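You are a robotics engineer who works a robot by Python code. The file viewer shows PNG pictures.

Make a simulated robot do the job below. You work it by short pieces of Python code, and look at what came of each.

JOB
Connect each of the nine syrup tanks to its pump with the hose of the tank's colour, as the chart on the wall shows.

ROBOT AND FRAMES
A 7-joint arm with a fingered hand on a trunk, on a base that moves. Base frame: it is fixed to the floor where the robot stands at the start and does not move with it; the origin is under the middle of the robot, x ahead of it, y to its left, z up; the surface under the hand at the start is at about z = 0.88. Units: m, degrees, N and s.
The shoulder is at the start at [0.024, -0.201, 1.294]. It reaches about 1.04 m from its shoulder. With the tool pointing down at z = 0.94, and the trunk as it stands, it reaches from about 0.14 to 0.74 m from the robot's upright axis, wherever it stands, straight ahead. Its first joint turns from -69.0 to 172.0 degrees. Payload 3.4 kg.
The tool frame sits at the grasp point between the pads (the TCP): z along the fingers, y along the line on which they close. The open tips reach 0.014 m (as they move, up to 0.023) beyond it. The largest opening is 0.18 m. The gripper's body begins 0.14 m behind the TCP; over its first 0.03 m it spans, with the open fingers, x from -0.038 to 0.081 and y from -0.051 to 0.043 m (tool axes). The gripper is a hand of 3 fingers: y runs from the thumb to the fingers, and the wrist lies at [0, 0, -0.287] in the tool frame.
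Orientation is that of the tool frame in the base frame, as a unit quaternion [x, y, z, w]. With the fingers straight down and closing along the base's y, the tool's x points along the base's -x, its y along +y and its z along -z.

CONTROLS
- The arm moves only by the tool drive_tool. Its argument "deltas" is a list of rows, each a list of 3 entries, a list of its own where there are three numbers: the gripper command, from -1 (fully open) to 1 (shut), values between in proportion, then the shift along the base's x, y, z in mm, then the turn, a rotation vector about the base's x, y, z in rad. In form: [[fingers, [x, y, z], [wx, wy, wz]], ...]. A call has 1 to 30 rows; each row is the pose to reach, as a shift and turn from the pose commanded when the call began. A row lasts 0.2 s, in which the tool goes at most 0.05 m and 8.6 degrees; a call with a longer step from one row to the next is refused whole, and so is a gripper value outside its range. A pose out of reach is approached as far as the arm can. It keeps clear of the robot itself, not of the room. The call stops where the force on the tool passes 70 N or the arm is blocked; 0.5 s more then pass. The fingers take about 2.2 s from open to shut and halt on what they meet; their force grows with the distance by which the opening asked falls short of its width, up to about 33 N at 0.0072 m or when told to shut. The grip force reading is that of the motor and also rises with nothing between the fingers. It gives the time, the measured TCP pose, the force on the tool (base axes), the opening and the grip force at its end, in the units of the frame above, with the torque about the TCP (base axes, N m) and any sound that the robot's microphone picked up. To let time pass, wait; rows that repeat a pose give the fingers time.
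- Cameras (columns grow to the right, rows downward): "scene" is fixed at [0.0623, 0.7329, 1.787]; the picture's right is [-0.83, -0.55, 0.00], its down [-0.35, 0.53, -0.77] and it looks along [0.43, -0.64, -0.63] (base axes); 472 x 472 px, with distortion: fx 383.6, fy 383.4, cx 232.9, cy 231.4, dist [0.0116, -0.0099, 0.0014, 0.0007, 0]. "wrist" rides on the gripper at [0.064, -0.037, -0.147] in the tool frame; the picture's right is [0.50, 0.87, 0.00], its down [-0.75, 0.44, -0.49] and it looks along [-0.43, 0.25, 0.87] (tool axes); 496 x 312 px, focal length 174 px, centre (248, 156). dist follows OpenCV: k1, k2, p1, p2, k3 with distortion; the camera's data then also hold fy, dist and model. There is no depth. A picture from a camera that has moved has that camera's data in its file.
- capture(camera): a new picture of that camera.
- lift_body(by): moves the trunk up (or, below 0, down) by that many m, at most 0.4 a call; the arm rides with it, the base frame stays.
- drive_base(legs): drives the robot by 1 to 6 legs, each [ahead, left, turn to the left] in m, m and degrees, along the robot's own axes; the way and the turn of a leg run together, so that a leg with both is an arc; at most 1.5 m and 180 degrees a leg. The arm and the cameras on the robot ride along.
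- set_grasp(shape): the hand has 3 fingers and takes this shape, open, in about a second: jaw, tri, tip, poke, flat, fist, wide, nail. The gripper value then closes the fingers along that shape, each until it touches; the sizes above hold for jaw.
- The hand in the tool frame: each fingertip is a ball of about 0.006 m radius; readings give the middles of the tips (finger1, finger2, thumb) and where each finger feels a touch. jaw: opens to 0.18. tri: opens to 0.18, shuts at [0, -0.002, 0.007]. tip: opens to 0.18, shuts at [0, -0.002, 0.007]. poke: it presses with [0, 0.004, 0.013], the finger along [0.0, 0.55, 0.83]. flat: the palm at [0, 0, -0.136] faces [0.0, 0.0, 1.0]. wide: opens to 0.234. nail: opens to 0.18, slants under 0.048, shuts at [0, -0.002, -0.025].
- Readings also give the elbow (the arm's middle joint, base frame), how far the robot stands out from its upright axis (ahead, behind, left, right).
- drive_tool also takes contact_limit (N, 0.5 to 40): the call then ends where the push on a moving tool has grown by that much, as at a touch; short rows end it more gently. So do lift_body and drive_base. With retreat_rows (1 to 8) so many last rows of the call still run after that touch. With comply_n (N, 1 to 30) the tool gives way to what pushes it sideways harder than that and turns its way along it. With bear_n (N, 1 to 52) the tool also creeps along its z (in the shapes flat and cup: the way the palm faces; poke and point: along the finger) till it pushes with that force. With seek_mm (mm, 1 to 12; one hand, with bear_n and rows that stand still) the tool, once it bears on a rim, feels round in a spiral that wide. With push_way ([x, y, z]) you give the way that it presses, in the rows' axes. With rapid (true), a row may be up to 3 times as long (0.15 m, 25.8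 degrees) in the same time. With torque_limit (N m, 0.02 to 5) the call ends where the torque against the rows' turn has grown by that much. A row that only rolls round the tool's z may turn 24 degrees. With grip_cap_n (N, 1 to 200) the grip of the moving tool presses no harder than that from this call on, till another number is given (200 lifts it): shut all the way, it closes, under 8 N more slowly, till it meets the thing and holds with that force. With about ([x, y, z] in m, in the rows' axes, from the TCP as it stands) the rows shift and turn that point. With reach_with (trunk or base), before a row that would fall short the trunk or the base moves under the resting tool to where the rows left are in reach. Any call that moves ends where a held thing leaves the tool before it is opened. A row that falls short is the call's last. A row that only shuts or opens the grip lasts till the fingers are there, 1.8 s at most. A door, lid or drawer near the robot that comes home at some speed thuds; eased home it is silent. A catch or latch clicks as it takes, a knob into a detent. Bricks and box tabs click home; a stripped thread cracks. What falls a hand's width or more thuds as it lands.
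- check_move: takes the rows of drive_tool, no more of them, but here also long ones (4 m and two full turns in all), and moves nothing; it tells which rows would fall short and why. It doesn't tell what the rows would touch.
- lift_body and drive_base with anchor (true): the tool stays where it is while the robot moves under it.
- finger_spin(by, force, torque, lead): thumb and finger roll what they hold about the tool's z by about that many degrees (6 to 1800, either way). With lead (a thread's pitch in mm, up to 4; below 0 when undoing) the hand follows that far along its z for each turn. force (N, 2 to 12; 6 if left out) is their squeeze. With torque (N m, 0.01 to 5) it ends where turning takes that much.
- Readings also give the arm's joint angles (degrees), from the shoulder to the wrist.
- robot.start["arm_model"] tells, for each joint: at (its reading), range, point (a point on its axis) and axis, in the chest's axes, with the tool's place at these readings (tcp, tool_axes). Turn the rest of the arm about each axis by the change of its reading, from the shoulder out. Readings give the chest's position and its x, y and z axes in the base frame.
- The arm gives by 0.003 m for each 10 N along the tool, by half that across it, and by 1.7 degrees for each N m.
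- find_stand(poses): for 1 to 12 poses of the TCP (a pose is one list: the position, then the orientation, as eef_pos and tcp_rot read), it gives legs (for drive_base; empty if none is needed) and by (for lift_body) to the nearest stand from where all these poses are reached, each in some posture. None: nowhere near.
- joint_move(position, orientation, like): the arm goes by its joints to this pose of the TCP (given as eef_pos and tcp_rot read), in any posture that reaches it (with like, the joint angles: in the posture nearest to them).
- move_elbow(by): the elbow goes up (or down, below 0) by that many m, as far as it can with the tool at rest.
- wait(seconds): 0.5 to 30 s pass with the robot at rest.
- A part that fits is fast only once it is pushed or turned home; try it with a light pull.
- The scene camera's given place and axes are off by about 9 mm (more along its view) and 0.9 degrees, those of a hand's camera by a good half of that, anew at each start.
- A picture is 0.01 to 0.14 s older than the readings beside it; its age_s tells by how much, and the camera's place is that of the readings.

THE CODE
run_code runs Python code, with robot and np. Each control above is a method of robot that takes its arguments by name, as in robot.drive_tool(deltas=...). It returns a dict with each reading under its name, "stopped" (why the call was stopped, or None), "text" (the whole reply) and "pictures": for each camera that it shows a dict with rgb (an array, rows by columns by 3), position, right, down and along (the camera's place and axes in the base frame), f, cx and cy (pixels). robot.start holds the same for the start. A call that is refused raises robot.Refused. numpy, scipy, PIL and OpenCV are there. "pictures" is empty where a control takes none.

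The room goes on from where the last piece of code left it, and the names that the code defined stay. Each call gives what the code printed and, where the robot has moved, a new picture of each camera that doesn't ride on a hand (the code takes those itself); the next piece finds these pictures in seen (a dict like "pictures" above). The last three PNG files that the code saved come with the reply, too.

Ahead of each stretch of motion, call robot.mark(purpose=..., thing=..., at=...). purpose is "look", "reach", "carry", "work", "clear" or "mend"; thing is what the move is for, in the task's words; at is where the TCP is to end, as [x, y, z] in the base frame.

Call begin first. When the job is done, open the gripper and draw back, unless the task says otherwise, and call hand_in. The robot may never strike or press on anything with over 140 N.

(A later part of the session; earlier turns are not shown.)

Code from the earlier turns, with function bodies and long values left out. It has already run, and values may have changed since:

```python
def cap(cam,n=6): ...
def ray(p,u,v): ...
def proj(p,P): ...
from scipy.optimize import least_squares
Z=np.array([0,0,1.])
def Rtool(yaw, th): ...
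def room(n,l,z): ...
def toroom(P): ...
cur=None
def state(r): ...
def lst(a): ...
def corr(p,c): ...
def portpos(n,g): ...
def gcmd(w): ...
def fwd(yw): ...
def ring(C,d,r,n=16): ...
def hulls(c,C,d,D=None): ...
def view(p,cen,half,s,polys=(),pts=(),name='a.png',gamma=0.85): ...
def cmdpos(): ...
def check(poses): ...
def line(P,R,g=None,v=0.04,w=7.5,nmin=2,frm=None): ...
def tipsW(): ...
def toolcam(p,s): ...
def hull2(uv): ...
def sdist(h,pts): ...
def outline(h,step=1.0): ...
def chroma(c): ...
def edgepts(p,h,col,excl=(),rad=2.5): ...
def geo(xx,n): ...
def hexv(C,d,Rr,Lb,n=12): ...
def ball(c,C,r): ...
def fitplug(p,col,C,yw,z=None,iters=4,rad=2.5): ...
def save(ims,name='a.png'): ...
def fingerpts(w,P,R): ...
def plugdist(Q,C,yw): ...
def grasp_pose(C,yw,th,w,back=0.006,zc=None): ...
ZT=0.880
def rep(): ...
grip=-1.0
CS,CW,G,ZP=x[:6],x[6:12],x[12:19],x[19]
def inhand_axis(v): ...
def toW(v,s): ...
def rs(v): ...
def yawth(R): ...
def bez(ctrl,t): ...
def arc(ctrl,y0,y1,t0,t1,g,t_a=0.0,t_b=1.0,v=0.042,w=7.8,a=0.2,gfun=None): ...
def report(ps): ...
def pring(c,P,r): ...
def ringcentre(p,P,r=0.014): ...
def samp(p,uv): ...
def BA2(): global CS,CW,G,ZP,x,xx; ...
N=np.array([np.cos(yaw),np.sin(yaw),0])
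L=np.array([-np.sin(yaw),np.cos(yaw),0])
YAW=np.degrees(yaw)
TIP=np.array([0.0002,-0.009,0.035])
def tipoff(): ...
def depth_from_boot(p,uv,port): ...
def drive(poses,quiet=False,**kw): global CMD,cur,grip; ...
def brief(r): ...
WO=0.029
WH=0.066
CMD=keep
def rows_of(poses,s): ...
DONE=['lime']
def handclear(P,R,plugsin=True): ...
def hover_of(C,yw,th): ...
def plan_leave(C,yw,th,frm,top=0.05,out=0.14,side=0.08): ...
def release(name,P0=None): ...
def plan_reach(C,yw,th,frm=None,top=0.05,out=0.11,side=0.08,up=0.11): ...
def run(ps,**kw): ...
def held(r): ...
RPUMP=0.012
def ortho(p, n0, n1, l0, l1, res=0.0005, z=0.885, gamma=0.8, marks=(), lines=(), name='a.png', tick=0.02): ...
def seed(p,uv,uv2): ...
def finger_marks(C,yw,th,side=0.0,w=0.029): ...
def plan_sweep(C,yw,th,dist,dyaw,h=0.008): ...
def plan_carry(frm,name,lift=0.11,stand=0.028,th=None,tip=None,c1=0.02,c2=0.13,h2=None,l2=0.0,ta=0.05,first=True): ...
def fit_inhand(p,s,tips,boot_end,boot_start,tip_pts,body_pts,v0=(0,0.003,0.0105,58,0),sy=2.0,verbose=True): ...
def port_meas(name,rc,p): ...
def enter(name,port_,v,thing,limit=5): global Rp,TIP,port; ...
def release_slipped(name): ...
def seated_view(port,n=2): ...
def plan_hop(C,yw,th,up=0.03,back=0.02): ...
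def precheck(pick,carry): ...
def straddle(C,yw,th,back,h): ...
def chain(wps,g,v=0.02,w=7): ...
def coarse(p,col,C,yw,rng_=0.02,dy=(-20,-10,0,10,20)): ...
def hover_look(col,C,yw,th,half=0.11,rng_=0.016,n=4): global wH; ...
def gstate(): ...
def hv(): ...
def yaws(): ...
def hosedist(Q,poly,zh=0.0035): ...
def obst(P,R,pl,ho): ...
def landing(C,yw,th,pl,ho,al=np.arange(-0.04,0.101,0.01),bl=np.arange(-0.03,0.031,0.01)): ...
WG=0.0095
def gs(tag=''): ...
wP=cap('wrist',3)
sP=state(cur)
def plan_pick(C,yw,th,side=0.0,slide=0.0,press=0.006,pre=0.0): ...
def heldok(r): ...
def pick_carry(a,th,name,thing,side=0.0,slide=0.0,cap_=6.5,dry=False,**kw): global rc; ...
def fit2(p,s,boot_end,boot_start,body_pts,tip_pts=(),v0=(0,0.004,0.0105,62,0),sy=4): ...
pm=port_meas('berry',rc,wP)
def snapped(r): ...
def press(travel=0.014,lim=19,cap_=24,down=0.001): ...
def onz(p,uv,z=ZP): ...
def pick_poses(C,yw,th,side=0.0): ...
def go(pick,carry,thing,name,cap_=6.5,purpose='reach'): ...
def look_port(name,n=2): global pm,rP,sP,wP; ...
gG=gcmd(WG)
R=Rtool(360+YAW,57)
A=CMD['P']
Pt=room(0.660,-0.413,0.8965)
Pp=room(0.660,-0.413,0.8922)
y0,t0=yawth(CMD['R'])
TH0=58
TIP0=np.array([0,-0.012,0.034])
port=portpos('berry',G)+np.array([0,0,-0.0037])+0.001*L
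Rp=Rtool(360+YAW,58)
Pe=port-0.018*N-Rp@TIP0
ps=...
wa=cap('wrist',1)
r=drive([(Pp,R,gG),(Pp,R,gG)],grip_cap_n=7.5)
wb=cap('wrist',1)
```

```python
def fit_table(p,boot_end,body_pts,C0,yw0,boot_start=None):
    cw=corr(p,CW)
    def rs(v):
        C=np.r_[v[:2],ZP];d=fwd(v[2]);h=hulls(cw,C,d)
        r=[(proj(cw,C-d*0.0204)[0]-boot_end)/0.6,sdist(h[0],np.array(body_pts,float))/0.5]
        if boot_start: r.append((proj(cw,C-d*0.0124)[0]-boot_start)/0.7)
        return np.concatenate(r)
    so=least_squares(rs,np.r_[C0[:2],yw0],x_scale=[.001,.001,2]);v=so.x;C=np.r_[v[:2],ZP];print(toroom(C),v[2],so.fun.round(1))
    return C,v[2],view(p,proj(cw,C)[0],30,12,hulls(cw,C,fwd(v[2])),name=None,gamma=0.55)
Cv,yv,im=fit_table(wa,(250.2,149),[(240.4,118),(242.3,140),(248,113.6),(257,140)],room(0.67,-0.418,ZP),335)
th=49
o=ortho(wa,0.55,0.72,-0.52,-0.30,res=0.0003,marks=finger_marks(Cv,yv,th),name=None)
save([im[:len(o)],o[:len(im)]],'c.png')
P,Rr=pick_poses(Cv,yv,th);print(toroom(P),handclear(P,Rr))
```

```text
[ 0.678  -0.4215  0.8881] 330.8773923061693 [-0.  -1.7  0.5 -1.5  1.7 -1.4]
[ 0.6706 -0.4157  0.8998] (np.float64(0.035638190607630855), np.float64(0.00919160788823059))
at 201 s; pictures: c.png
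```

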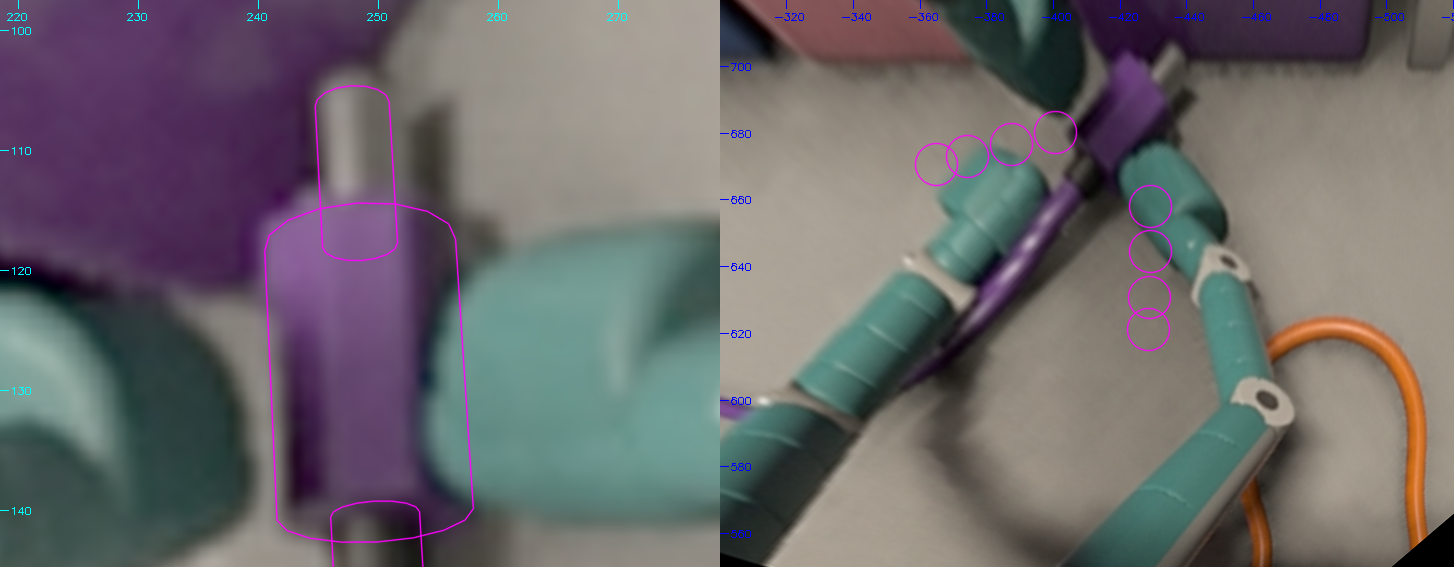

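```python
th=49
P,Rr=pick_poses(Cv,326,th);H=P+0.012*Z-0.004*fwd(326);g=gcmd(0.042);A=CMD['P']
robot.mark(purpose='mend',thing='violet hose plug',at=lst(H))
ps=[(A+0.003*Z,R,g)]+arc([A+0.003*Z,A+0.015*Z,H+0.004*Z,H],360+YAW,326,57,th,g,w=8.4,a=0.2);report(ps)
r=drive(ps)
wa=cap('wrist',6)
save([view(wa,(252,135),36,14,name=None,gamma=0.55)],'b.png')
```

```text
rows 8 clear rack 0.037 table 0.009 | every row is in reach
t=203.5 room [ 0.6688 -0.4124  0.912 ] err [0.7 0.  0.2] F [0.4 0.7 0. ] w 0.0406 gf 0.0 q [ 13  84 -61  94  11 -54 -55] elb [ 0.24 -0.37  1.33]
at 203 s; pictures: scene, b.png
```

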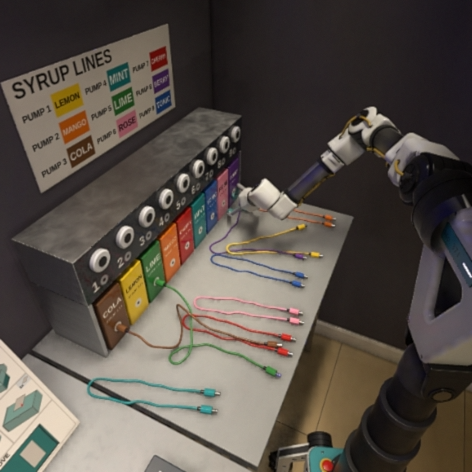

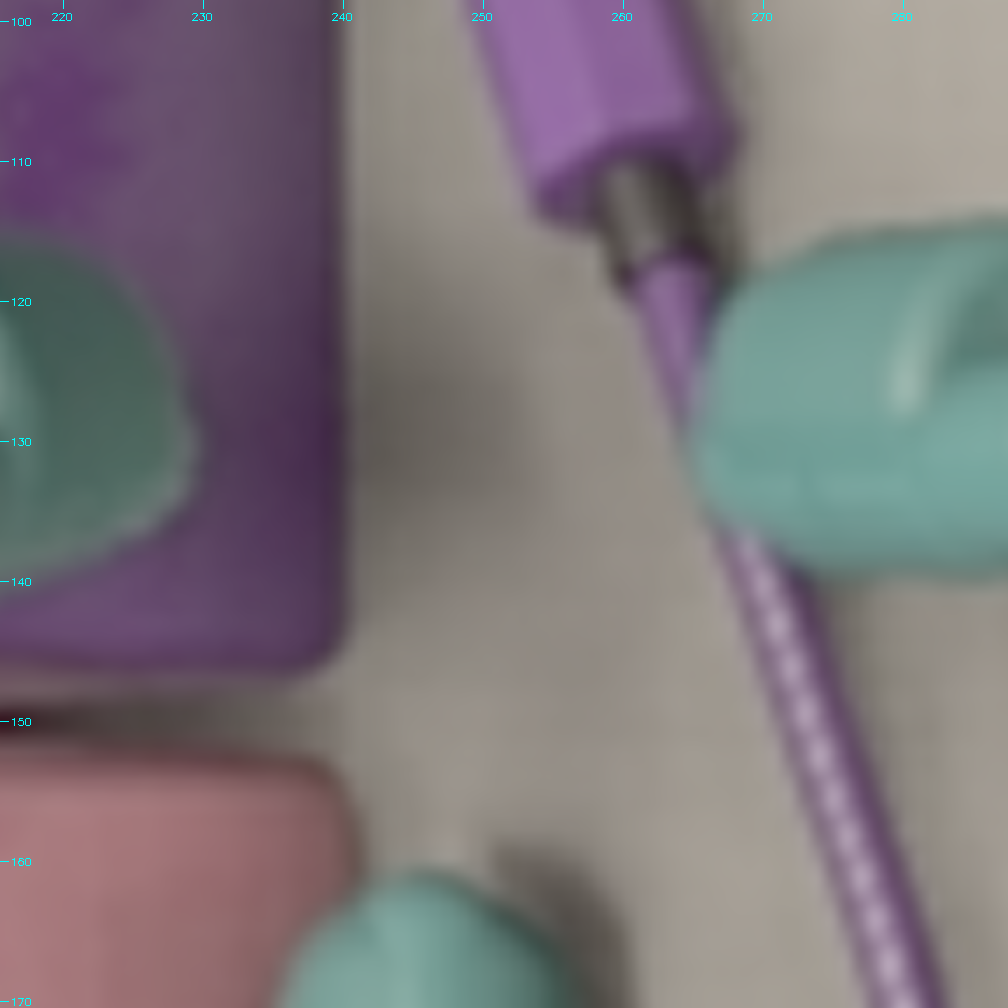

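```python
C0=onz(wa,(258,101));d=C0-onz(wa,(263.3,118));yw=np.degrees(np.arctan2(d[1],d[0]))%360;print(toroom(C0),yw)
a=fitplug(wa,'v',C0,yw,rad=2.0);print(a[:3],toroom(a[0]))
o=ortho(wa,0.55,0.72,-0.54,-0.28,res=0.000315,marks=finger_marks(a[0],a[1],th),name=None)
save([a[3][:len(o)],o[:len(a[3])]],'c.png')
P,Rr=pick_poses(a[0],a[1],th);print(toroom(P),handclear(P,Rr))
```

```text
[ 0.6731 -0.4631  0.8881] 298.1768969853421
(array([ 0.7363, -0.3557,  0.8881]), np.float64(298.0607051728653), 57) [ 0.6736 -0.4636  0.8881]
[ 0.6705 -0.4547  0.8998] (np.float64(7.947997945146647e-05), np.float64(0.00919160788823059))
at 203 s; pictures: c.png
```

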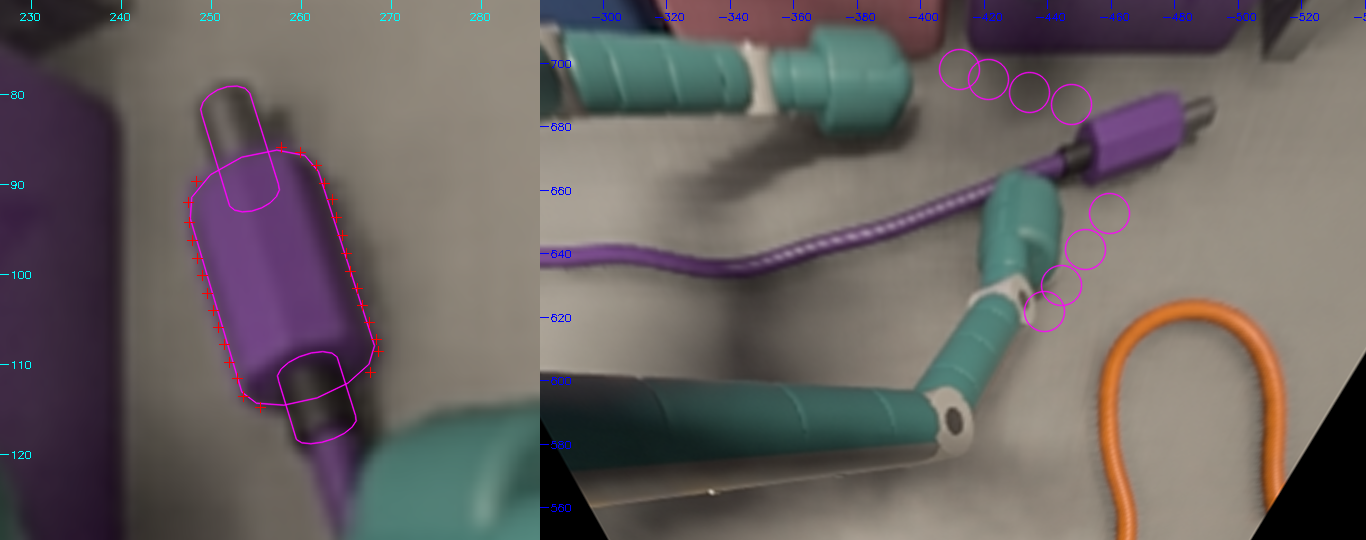

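```python
def NFl(l): return 0.7078+0.0084*(l-0.18)
C=a[0];g=gcmd(WO);A=CMD['P']
P1,R1=pick_poses(C+0.005*fwd(298),312,49);C2=C-0.015*fwd(298+90)
P2,R2=pick_poses(C2+0.003*fwd(298)-0.003*fwd(298+90),300,49)
ps=arc([A,A+0.015*Z-0.01*L,P1+0.025*Z,P1+0.002*Z],326,312,49,49,g,v=0.018,w=6,a=0.25,gfun=lambda t:gcmd(0.042) if t<0.4 else g)
ps+=line(P2+0.001*Z,R2,g,v=0.008,w=5,frm=dict(P=P1+0.002*Z,R=R1))
report(ps)
def linkclear(P,R,w=WO):
    Q=toroom(fingerpts(w,P,R));return (NFl(Q[:,1])-Q[:,0]-0.008).min()
print([round(linkclear(P,R),4) for P,R,g_ in ps])
robot.mark(purpose='mend',thing='violet hose plug',at=lst(P2))
r=drive(ps,contact_limit=8)
wa=cap('wrist',6)
save([view(wa,(250,137),36,14,name=None,gamma=0.55)],'b.png')
```

```text
rows 9 clear rack 0.019 table 0.010 | every row is in reach
[np.float64(0.0152), np.float64(0.0136), np.float64(0.0119), np.float64(0.0095), np.float64(0.0081), np.float64(0.0091), np.float64(0.0111), np.float64(0.0132), np.float64(0.0143)]
t=207.3 room [ 0.6536 -0.4627  0.9011] err [-0.5  0.8  0.3] F [ 0.7 -0.2 -0.3] w 0.0283 gf 0.1 q [ 20  74 -57  83  25 -72 -56] elb [ 0.27 -0.34  1.27]
at 207 s; pictures: scene, b.png
```

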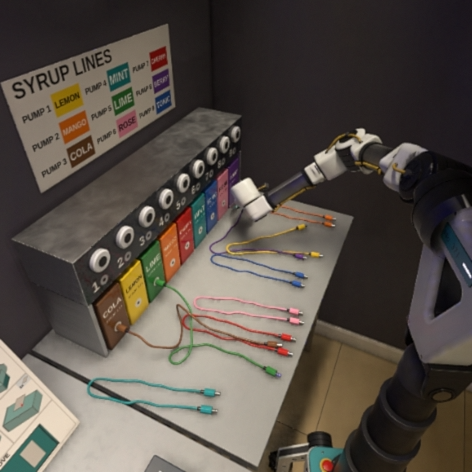

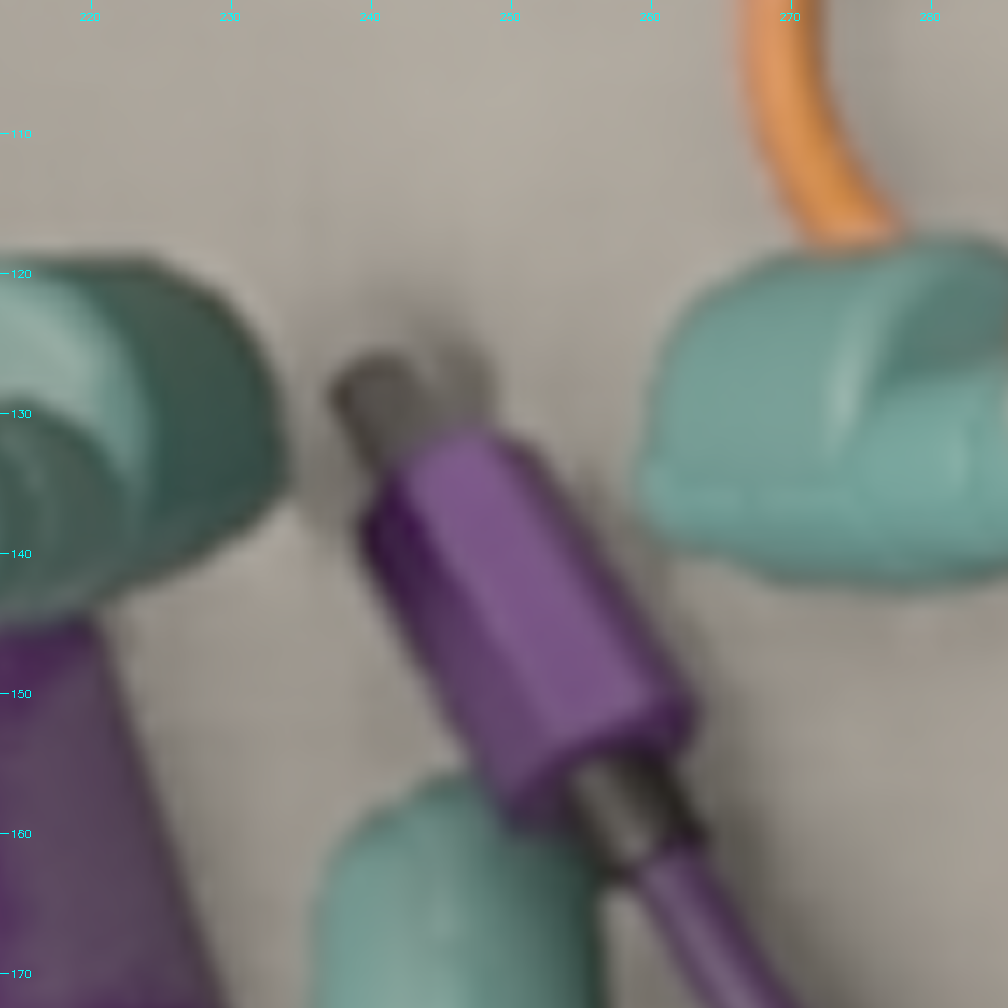

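```python
C0=onz(wa,(251,145));d=C0-onz(wa,(260.8,161.5));yw=np.degrees(np.arctan2(d[1],d[0]))%360;print(toroom(C0),yw)
a=fitplug(wa,'v',C0,yw,rad=2.0);print(a[:3],toroom(a[0]))
o=ortho(wa,0.55,0.72,-0.54,-0.28,res=0.000315,marks=finger_marks(a[0],a[1],th),name=None)
save([a[3][:len(o)],o[:len(a[3])]],'c.png')
P,Rr=pick_poses(a[0],a[1],th);print(toroom(P),handclear(P,Rr),linkclear(P,Rr))
```

```text
[ 0.6576 -0.4667  0.8881] 289.0529567237827
(array([ 0.7213, -0.3609,  0.8881]), np.float64(289.6336432858342), 33) [ 0.658  -0.4664  0.8881]
[ 0.6562 -0.4572  0.8998] (np.float64(0.002124043771954973), np.float64(0.00919160788823059)) -0.0004893002290289258
at 207 s; pictures: c.png
```

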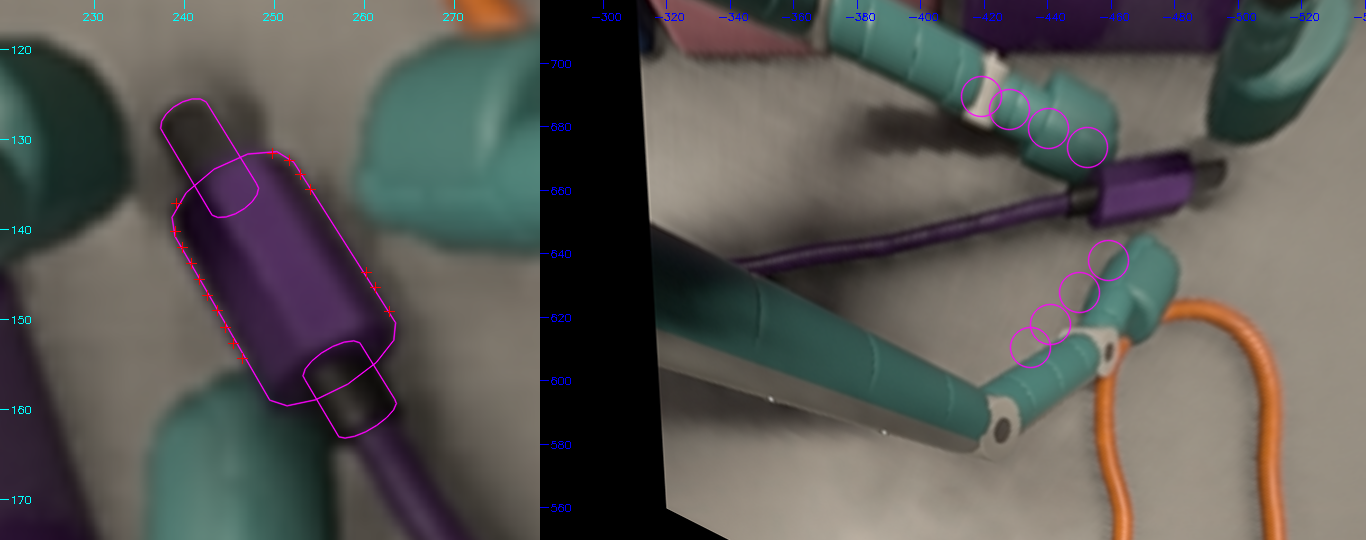

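```python
PORT={}
def portprior(name):
    p=toroom(portpos(name,G));l=p[1] if abs(p[1]-0.087)<1e-9 else 0.087+(p[1]-0.087)*0.09/G[3]
    return room(NFl(l)+(0 if isinstance(name,str) else G[6]),l,p[2])
def port_meas(name,rc,p,sig=(0.002,0.002,0.0012)):
    P0=portprior(name)
    if rc is None: return P0
    o,d=ray(corr(p,CW),*rc[0]);W=1/np.array(sig)**2;dd=toroom(d);e=toroom(P0-o)
    return o+d*(W*dd*e).sum()/(W*dd*dd).sum()
def look_port(name,n=2):
    global wP,sP,rP,pm
    wP=cap('wrist',n);sP=state(cur);rP=cur;port=portprior(name);cw=corr(wP,CW);rr=0.014 if isinstance(name,str) else RPUMP
    rc=ringcentre(wP,port,rr);pm=port_meas(name,rc,wP);print('ring',rc,'off',(toroom(pm-port)*1e3).round(1))
    save([view(wP,(245,137),24,18,name=None,gamma=0.5),view(wP,(238,128),54,8,[pring(cw,pm,0.0042),pring(cw,pm,rr)],name=None,gamma=0.6)],'p.png')
    return rc
def plan_carry(frm,name,lift=0.11,stand=0.022,th=None,tip=None,c1=0.02,c2=0.13,h2=None,l2=0.0,ta=0.05,l1=0.0):
    th=TH0 if th is None else th;tip=TIP0 if tip is None else tip
    port=portprior(name);Rp=Rtool(YAW,th);Pe=port-stand*N-Rp@tip
    y0,t0=yawth(frm['R']);P0=frm['P'];g=frm['g']
    h2=(ZT+lift+0.03-Pe[2] if isinstance(name,str) else 0.0) if h2 is None else h2
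    return arc([P0,np.r_[P0[:2],ZT+lift+0.04]+c1*N+l1*L,Pe-c2*N+h2*Z+l2*L,Pe],y0,360+YAW,t0,th,g,ta,0.98,w=8.4,v=0.046,a=0.15)
TH0=52;TIP0=np.array([0,-0.017,0.0326]);WG=0.0135;gG=gcmd(WG)
BACK=0.0088;P,Rr=pick_poses(a[0]-0.001*N,295.2,49);BACK=0.0098;g=gcmd(WO);E=P-0.0075*Z
pick=[(CMD['P']*0.4+P*0.6+0.001*Z,Rtool(297,49),g),(P,Rr,g),(P-0.004*Z,Rr,g),(E,Rr,gcmd(0.023)),(E,Rr,gG),(E,Rr,gG),(E,Rr,gG)]
carry=plan_carry(dict(P=E,R=Rr,g=gG),'berry',lift=0.02,c1=-0.015,c2=0.02,h2=0.004,ta=0.1)
print([round(linkclear(P_,R_),4) for P_,R_,g_ in pick+carry[:4]]);precheck(pick,carry)
print([round(NFl(-0.45)-toroom(P_+R_@TIP0)[0],3) for P_,R_,g_ in carry])
```

```text
[np.float64(0.0119), np.float64(0.0091), np.float64(0.0091), np.float64(0.0091), np.float64(0.0091), np.float64(0.0091), np.float64(0.0091), np.float64(0.0104), np.float64(0.0149), np.float64(0.0261), np.float64(0.0366)]
pick rows 7 carry rows 12 clear 0.012 0.002 | every row is in reach
[np.float64(0.039), np.float64(0.042), np.float64(0.042), np.float64(0.041), np.float64(0.04), np.float64(0.039), np.float64(0.037), np.float64(0.035), np.float64(0.032), np.float64(0.028), np.float64(0.024), np.float64(0.022)]
at 207 s; pictures: scene
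```

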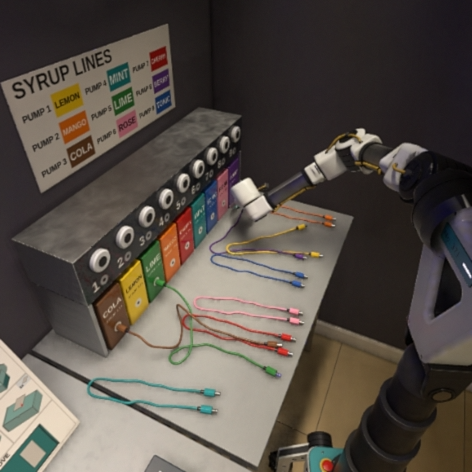

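```python
def go(pick,carry,thing,name,cap_=7.5,purpose='reach'):
    robot.mark(purpose=purpose,thing=thing,at=lst(pick[-1][0]))
    r=drive(pick,grip_cap_n=cap_);gs('closed');W=tipsW()[:,2]
    if r['stopped'] or not heldok(r) or r['grip_force']<4: print('NOT HELD');return False
    if W[2]-W[:2].mean()<0.0125 or abs(W[0]-W[1])>0.0025: print('FINGERS HIGH');return False
    robot.mark(purpose='carry',thing=thing,at=lst(carry[-1][0]))
    r=run(carry);gs('carried')
    return r['stopped'] is None
if go(pick,carry,'violet hose plug to the berry tank','berry',purpose='mend'): rc=look_port('berry',2)
else: view(cap('wrist',1),(250,140),40,12,gamma=0.6,name='b.png')
```

```text
t=209.4 room [ 0.6553 -0.4579  0.8942] err [0.7 0.4 1.9] F [0.3 0.6 3.9] w 0.0209 gf 7.0 q [ 22  70 -56  78  25 -76 -56] elb [ 0.28 -0.33  1.25]  
      touch [[0.0071, 0.0042, 0.0058], [-0.0083, 0.0057, 0.005], [0.0, -0.0108, 0.0091]] tips [[0.0129, 0.0036, 0.006], [-0.0116, 0.0039, 0.0064], [0.0005, -0.0138, 0.0061]]
   closed F y 3.8 halfx 12.2  T y -13.8  dy 17.5 dz -0.1 gf 7.0 touch [True, True, True]  W [0.8875 0.8871 0.9007]
t=213.5 room [ 0.6444 -0.4548  0.9467] err [ 0.1 -0.4 -0.3] F [ 0.3  0.2 -0.3] w 0.02 gf 7.7 q [  15   99  -72   73 -115  -17   48] elb [ 0.22 -0.38  1.42]  
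      touch [[0.0088, 0.0064, 0.0072], [-0.0081, 0.0062, 0.0061], [-0.0001, -0.0061, 0.0085]] tips [[0.0128, 0.0053, 0.0061], [-0.0115, 0.0061, 0.0061], [0.0, -0.0116, 0.0054]]
   carried F y 5.7 halfx 12.2  T y -11.6  dy 17.3 dz -0.7 gf 7.7 touch [True, True, True]  W [0.9387 0.9382 0.9525]
ring (array([225.0916, 114.5039]), array([-0.9925, -0.6373]), np.float64(0.10652812603489245), 1.0, np.float64(0.37925978503022567)) off [1.4 0.1 0.6]
at 214 s; pictures: scene, p.png
```

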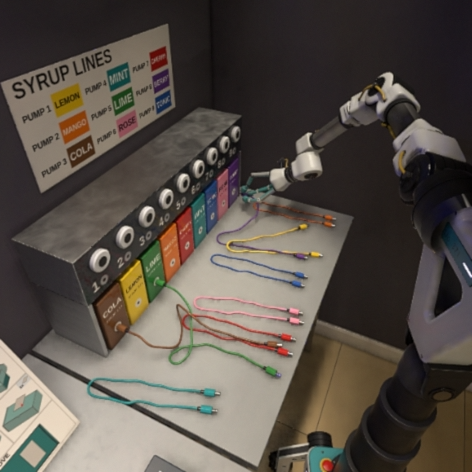

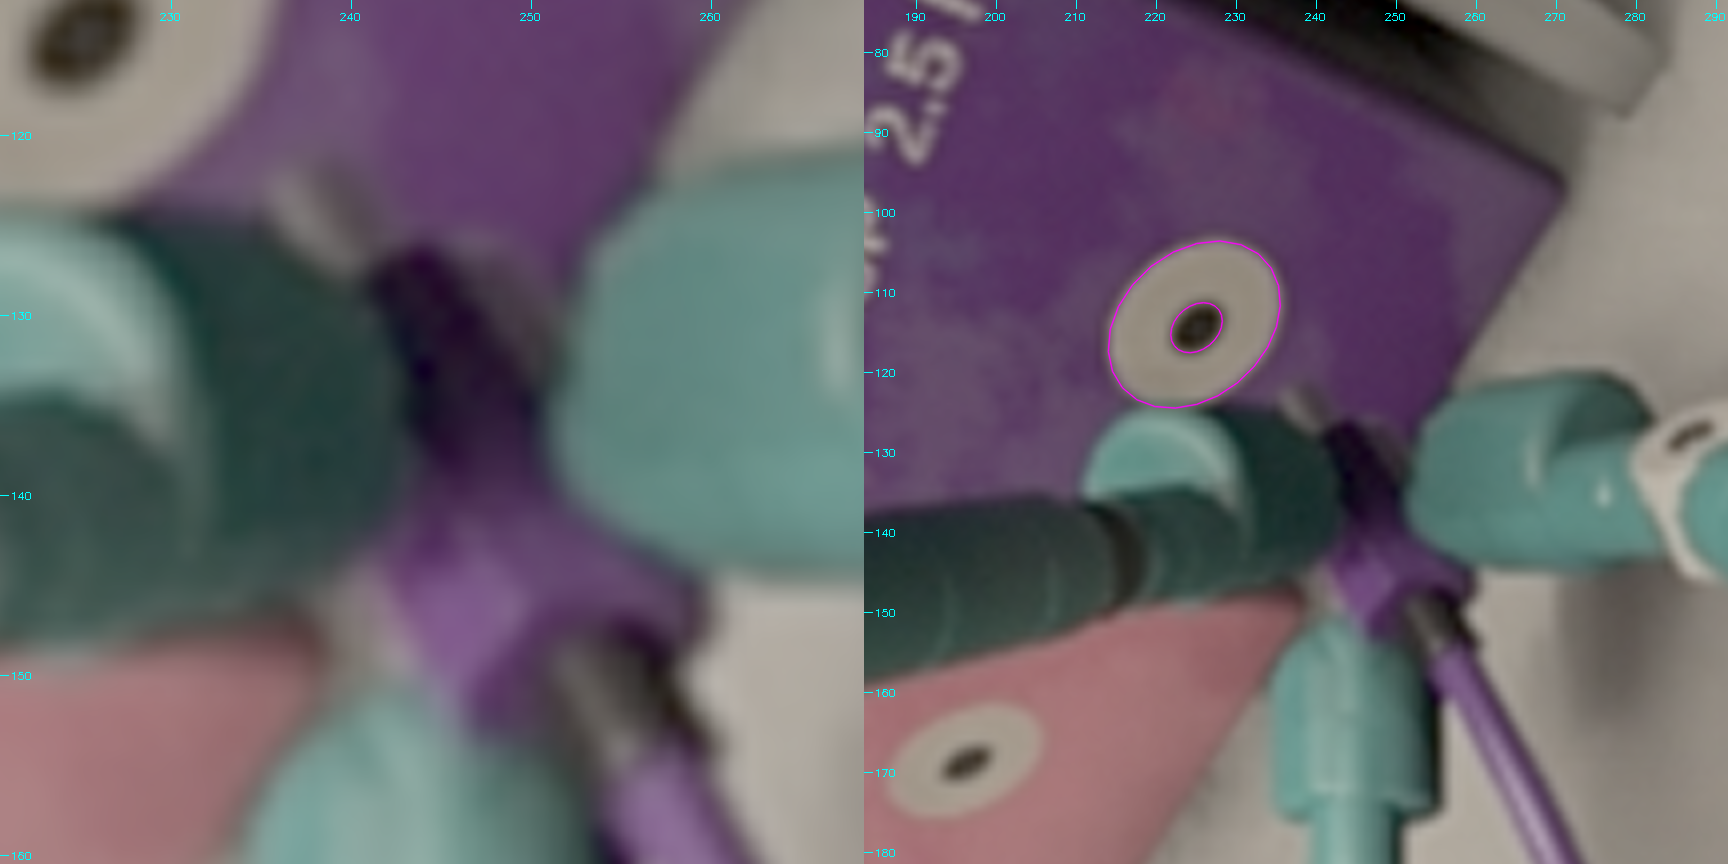

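```python
v,im=fit2(wP,sP,(257.3,154.3),(253.7,149.3),[(260,146),(248,153.7),(243,147.3),(247,125.3),(251,128)],[(238.5,121.2),(235.4,123),(241.8,125),(236.5,126)],v0=(0,0,0.012,53,3),sy=5)
C_,d_=toW(v,sP);save([view(wP,(245,137),24,18,hulls(corr(wP,CW),C_,d_),name=None,gamma=0.5)],'b.png')
```

```text
[ 0.0003 -0.0011  0.013  53.0331  6.8219] sd [2.8 1.7] [ 0.1  0.3 -0.2 -1.4 -1.4 -0.1  0.4  0.6  1.6 -0.7 -0.3 -0.8 -0.8  1.4 -0.1  0.6]
along [ -7.8 -11.2   0.2] above axis [-0.9 -1.6 12.9] tip [ 0.0033 -0.0166  0.0336]
at 214 s; pictures: b.png
```

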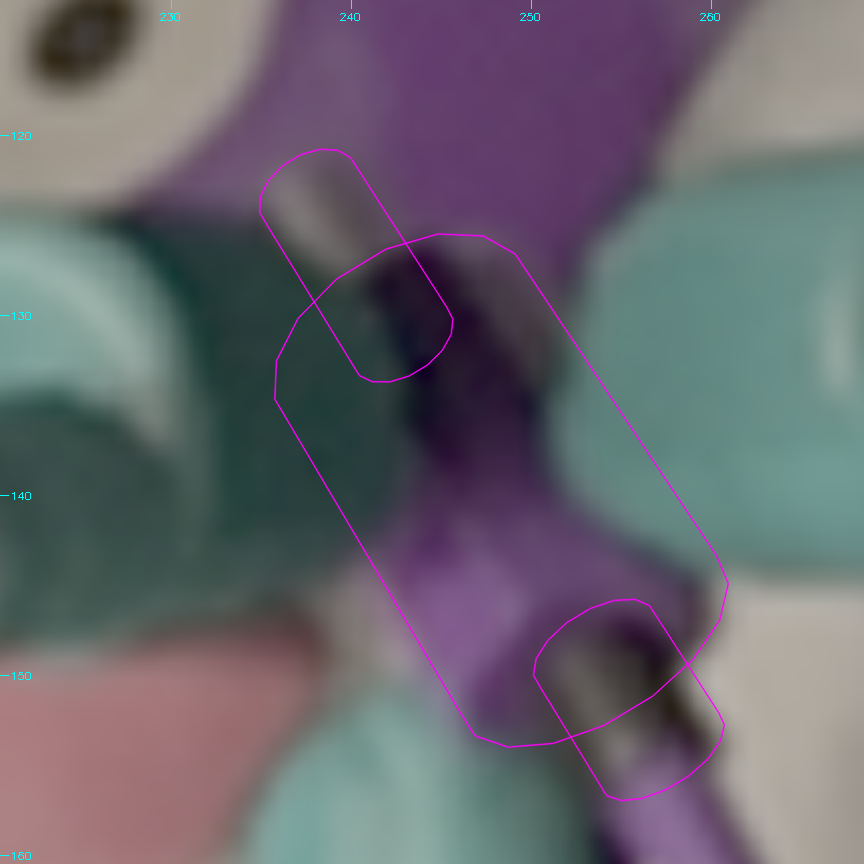

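```python
def enter(name,port_,v,thing,limit=2.0,dmax=0.009,dth=0.0):
    global TIP,Rp,port
    port=port_;Ct,dt=inhand_axis(v);TIP=Ct+0.026*dt
    Rp=Rtool(YAW-0.4+0.85*v[4],v[3]+dth)
    robot.mark(purpose='work',thing=thing,at=lst(port+0.011*N-Rp@TIP))
    r=drive(line(port-0.005*N-Rp@TIP,Rp,v=0.012,w=4),quiet=True);print('pre',tipoff())
    e=tipoff()/1e3;e=room(0,e[1],e[2])
    r=drive([(port+dn*N-Rp@TIP-0.8*e,Rp,grip) for dn in np.arange(-0.003,dmax+1e-6,0.002)],contact_limit=limit);print('in',tipoff());gs('entered')
    return tipoff()[0]
def inview(name='b.png'):
    global wI
    wI=cap('wrist',2);s=state(cur);cw=corr(wI,CW);C_,d_=toW(v,s)
    save([view(wI,(243,135),24,16,name=None,gamma=0.5),view(wI,(243,135),24,16,hulls(cw,C_,d_)+[pring(cw,port,0.0042),pring(cw,port,0.014)],name=None,gamma=0.5)],name)
d=enter('berry',pm,v,'violet hose plug into the berry tank');inview()
```

```text
pre [-4.   0.4  0. ]
t=217.5 room [ 0.6707 -0.4541  0.9478] err [1.6 0.4 0.2] F [-0.1  0.7 -0.2] w 0.0196 gf 7.3 q [  10   96  -62   67 -136  -20   64] elb [ 0.23 -0.38  1.41] STOP stopped in row 6: the force on the tool changed by as much as was asked; th 
      touch [[0.0078, 0.005, 0.0052], [-0.009, 0.0045, 0.0057], [-0.0005, -0.0066, 0.0081]] tips [[0.0123, 0.0052, 0.0048], [-0.0127, 0.0042, 0.0062], [-0.0005, -0.011, 0.0055]]
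in [ 3.9  0.1 -0.2]
   entered F y 4.7 halfx 12.5  T y -11.0  dy 15.7 dz 0.0 gf 7.3 touch [True, True, True]  W [0.9407 0.9408 0.9533]
at 217 s; pictures: scene, b.png
```

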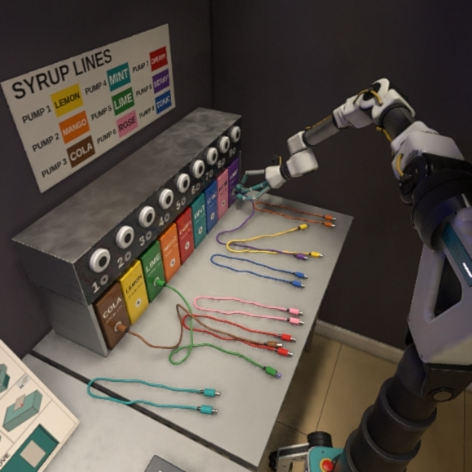

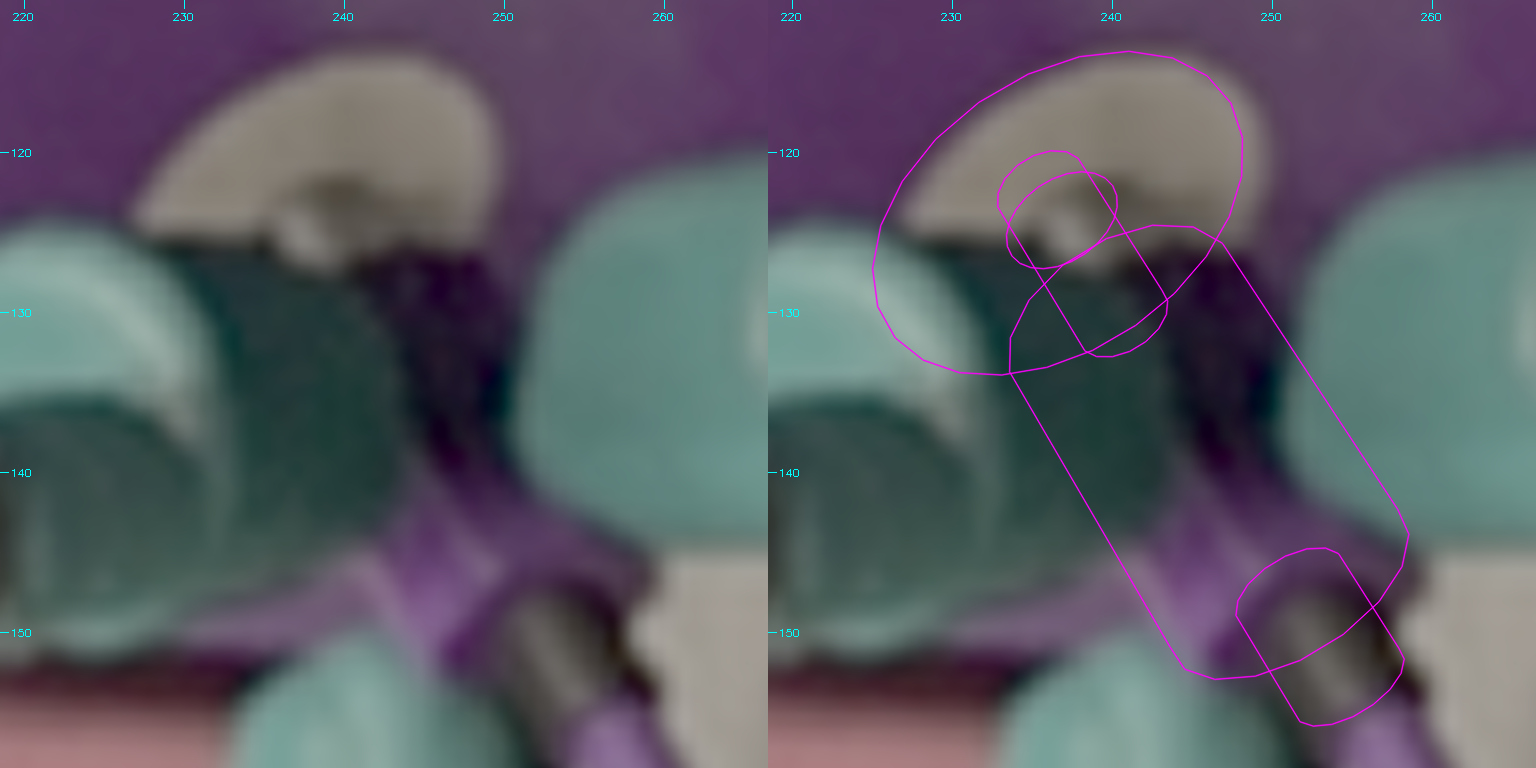

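```python
def press(travel=0.018,lim=17,cap_=23,down=0.001,g=None):
    P=CMD['P'].copy();g=grip if g is None else g
    ds=np.r_[0.0015,np.arange(0.004,travel-0.001,0.003),travel]
    r=drive([(P+dn*N-down*Z*dn/travel,Rp,g) for dn in ds],grip_cap_n=cap_,contact_limit=lim);print('pressed',tipoff());gs('pressed')
    return r
r=press();inview()
```

```text
t=219.5 room [ 0.6802 -0.4553  0.9505] err [-7.  -0.7  3.9] F [-12.6   0.5   5.4] w 0.0183 gf 21.5 q [   9   95  -58   66 -146  -18   72] elb [ 0.23 -0.38  1.4 ]  
      touch [[0.0083, 0.0073, 0.0066], [-0.0083, 0.006, 0.0065], [0.0001, -0.0023, 0.0066]] tips [[0.0113, 0.0073, 0.0058], [-0.0121, 0.006, 0.0059], [0.0, -0.003, 0.0018]]
pressed [13.3 -0.9  2.5]
   pressed F y 6.7 halfx 11.7  T y -3.0  dy 9.7 dz -4.0 gf 21.5 touch [True, True, True]  W [0.9411 0.9422 0.9518]
at 220 s; pictures: scene, b.png
```

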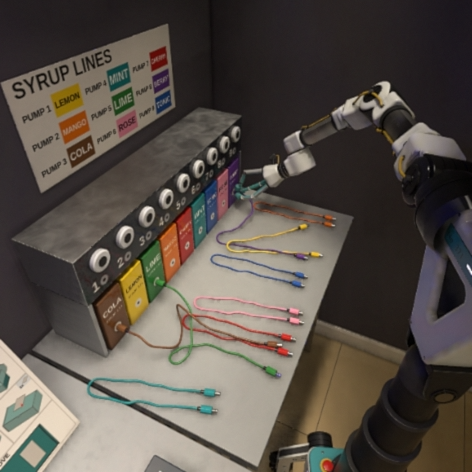

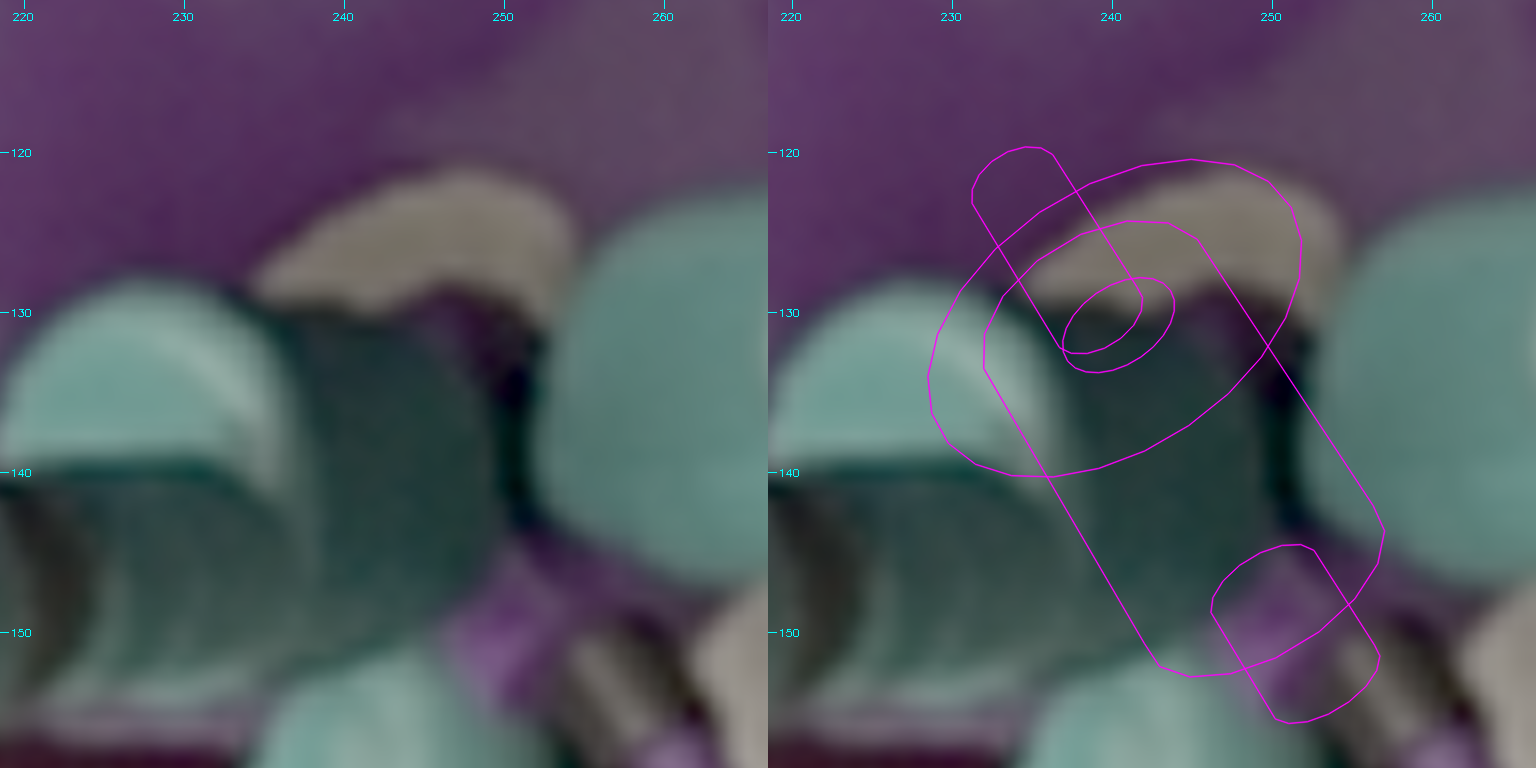

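```python
r=press(travel=0.009,lim=9,down=0.002);inview()
```

```text
t=221.1 room [ 0.6893 -0.4583  0.9529] err [ 1.1 -4.5  6.9] F [ 0.  -3.8  9.3] w 0.0138 gf 8.0 q [   8   94  -56   66 -149  -17   74] elb [ 0.23 -0.38  1.4 ] STOP stopped in row 4: the force on the tool changed by as much as was asked; th HEARD snap
pressed [22.5 -4.   4.9]
   pressed F y -2.6 halfx 8.1  T y -1.0  dy -1.6 dz -2.2 gf 8.0 touch []  W [0.9508 0.9555 0.9532]
at 221 s; pictures: scene, b.png
```

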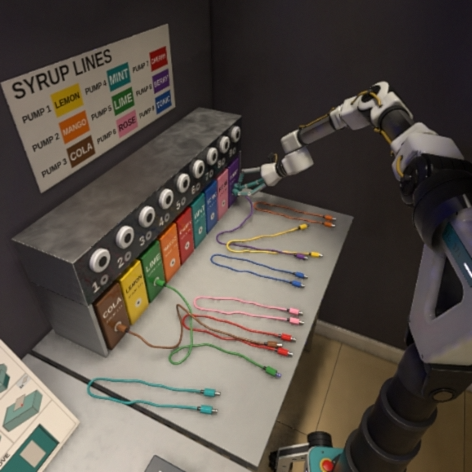

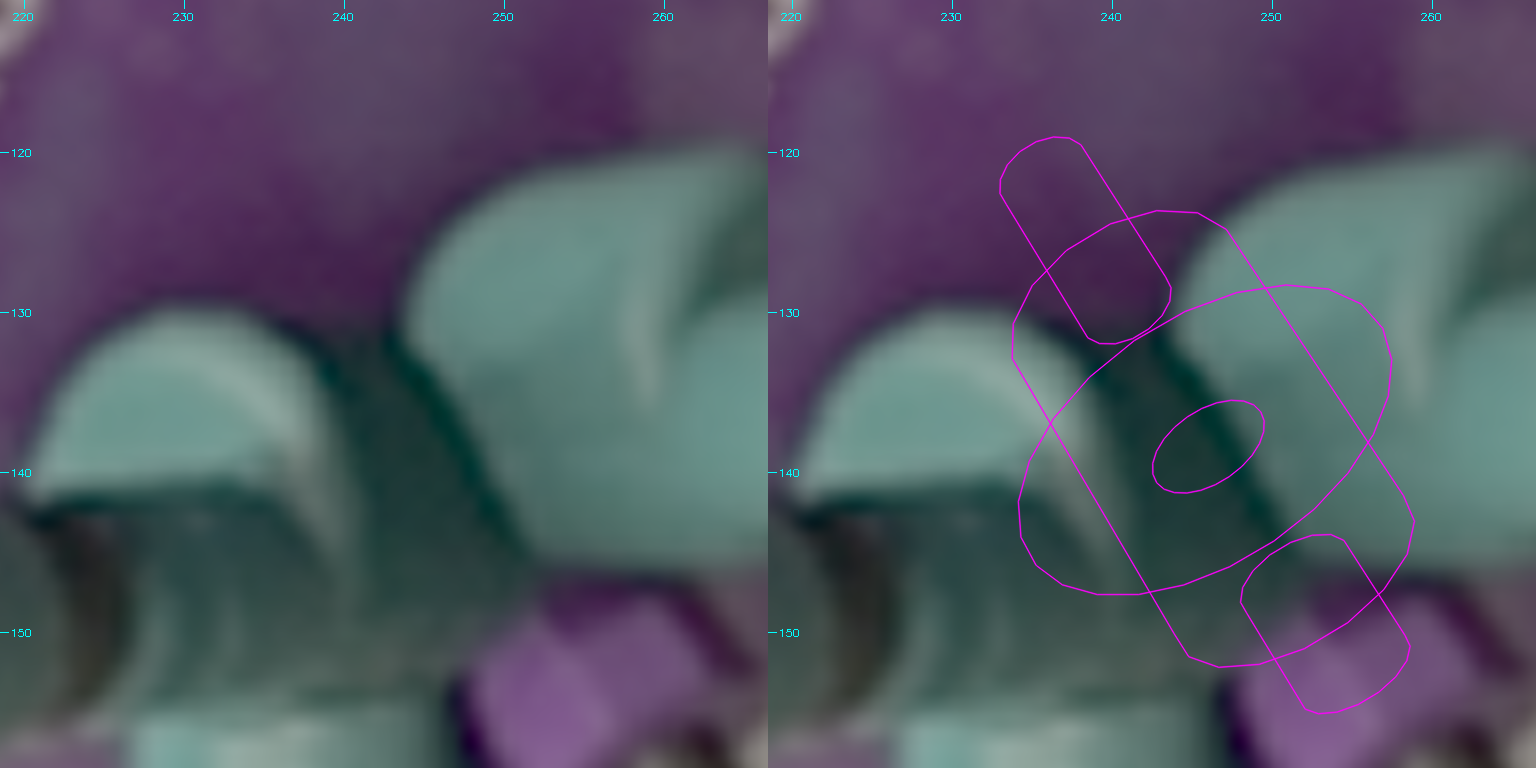

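```python
def release_slipped(name):
    s=state(cur);R=CMD['R'];P0=s['P'];g=gcmd(WO);E=P0-0.05*N+0.022*Z
    robot.mark(purpose='clear',thing=name,at=lst(E))
    return drive([(P0-0.004*N+0.003*Z,R,grip),(P0-0.014*N+0.008*Z,R,g),(P0-0.034*N+0.016*Z,R,gcmd(0.045)),(E,R,gcmd(WH))])
r=release_slipped('violet hose plug');DONE.append('berry')
w4,im=seated_view(port,6);save([im],'b.png')
sc=cap('scene',8);ortho(sc,0.26,0.72,-0.58,-0.1,res=0.0006,name='c.png');
```

```text
t=222.7 room [ 0.6381 -0.4581  0.9759] err [-1.2  0.2  1. ] F [-0.2  0.   0.3] w 0.064 gf 0.1 q [  14  102  -71   73 -125  -23   56] elb [ 0.21 -0.39  1.44]
at 223 s; pictures: scene, b.png, c.png
```

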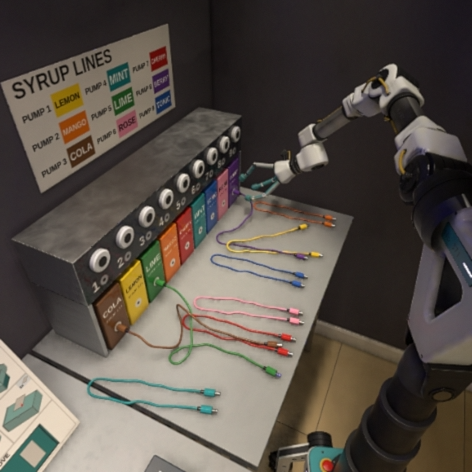

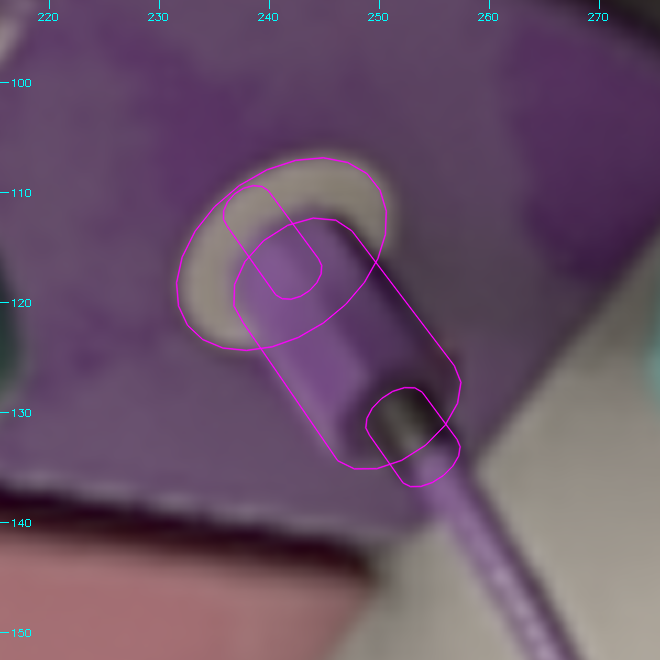

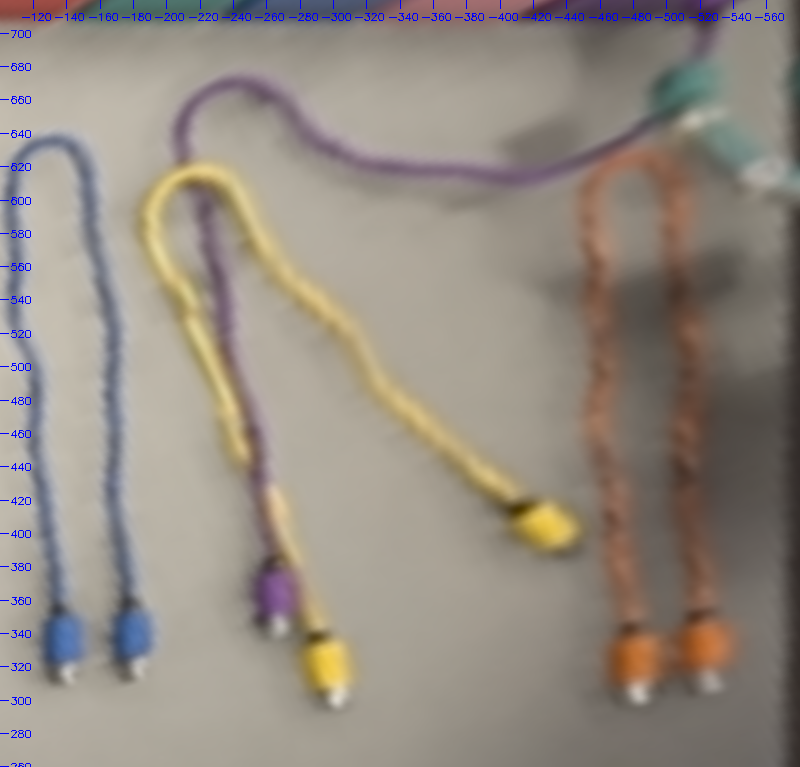

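```python
Cv=room(0.366,-0.263,ZP);ywv=192;th=46
def plan_reach(C,yw,th,frm=None,top=0.05,out=0.11,side=0.08,up=0.11,l1=0.0,l2=0.0,ta=0.0,tb=1.0):
    frm=frm or CMD;A=frm['P'];y0,t0=yawth(frm['R']);H,R=hover_of(C,yw,th)
    return arc([A,A-out*N+up*Z+l1*L,H+top*Z-side*N+l2*L,H],y0,yw,t0,th,gcmd(WH),ta,tb,w=8.4,v=0.046,a=0.14)
ps=plan_reach(Cv,ywv,th,up=0.05,out=0.12,side=0.04,top=0.04);report(ps)
robot.mark(purpose='reach',thing='violet hose plug, to lay it clear of the yellow hose',at=lst(ps[-1][0]))
r=run(ps)
a=hover_look('v',Cv,ywv,th)
```

```text
rows 26 clear rack 0.041 table 0.048 | every row is in reach
t=229.1 room [ 0.3848 -0.2628  0.9398] err [-2.  -1.   0.1] F [-0.1  0.8 -0.4] w 0.0655 gf 0.0 q [  33   79  -57   93  101 -107   31] elb [ 0.28 -0.35  1.31]  
(array([ 0.3948, -0.2063,  0.8881]), np.float64(194.5808880179679), 44) [ 0.3588 -0.2639  0.8881]
at 229 s; pictures: scene, a.png
```

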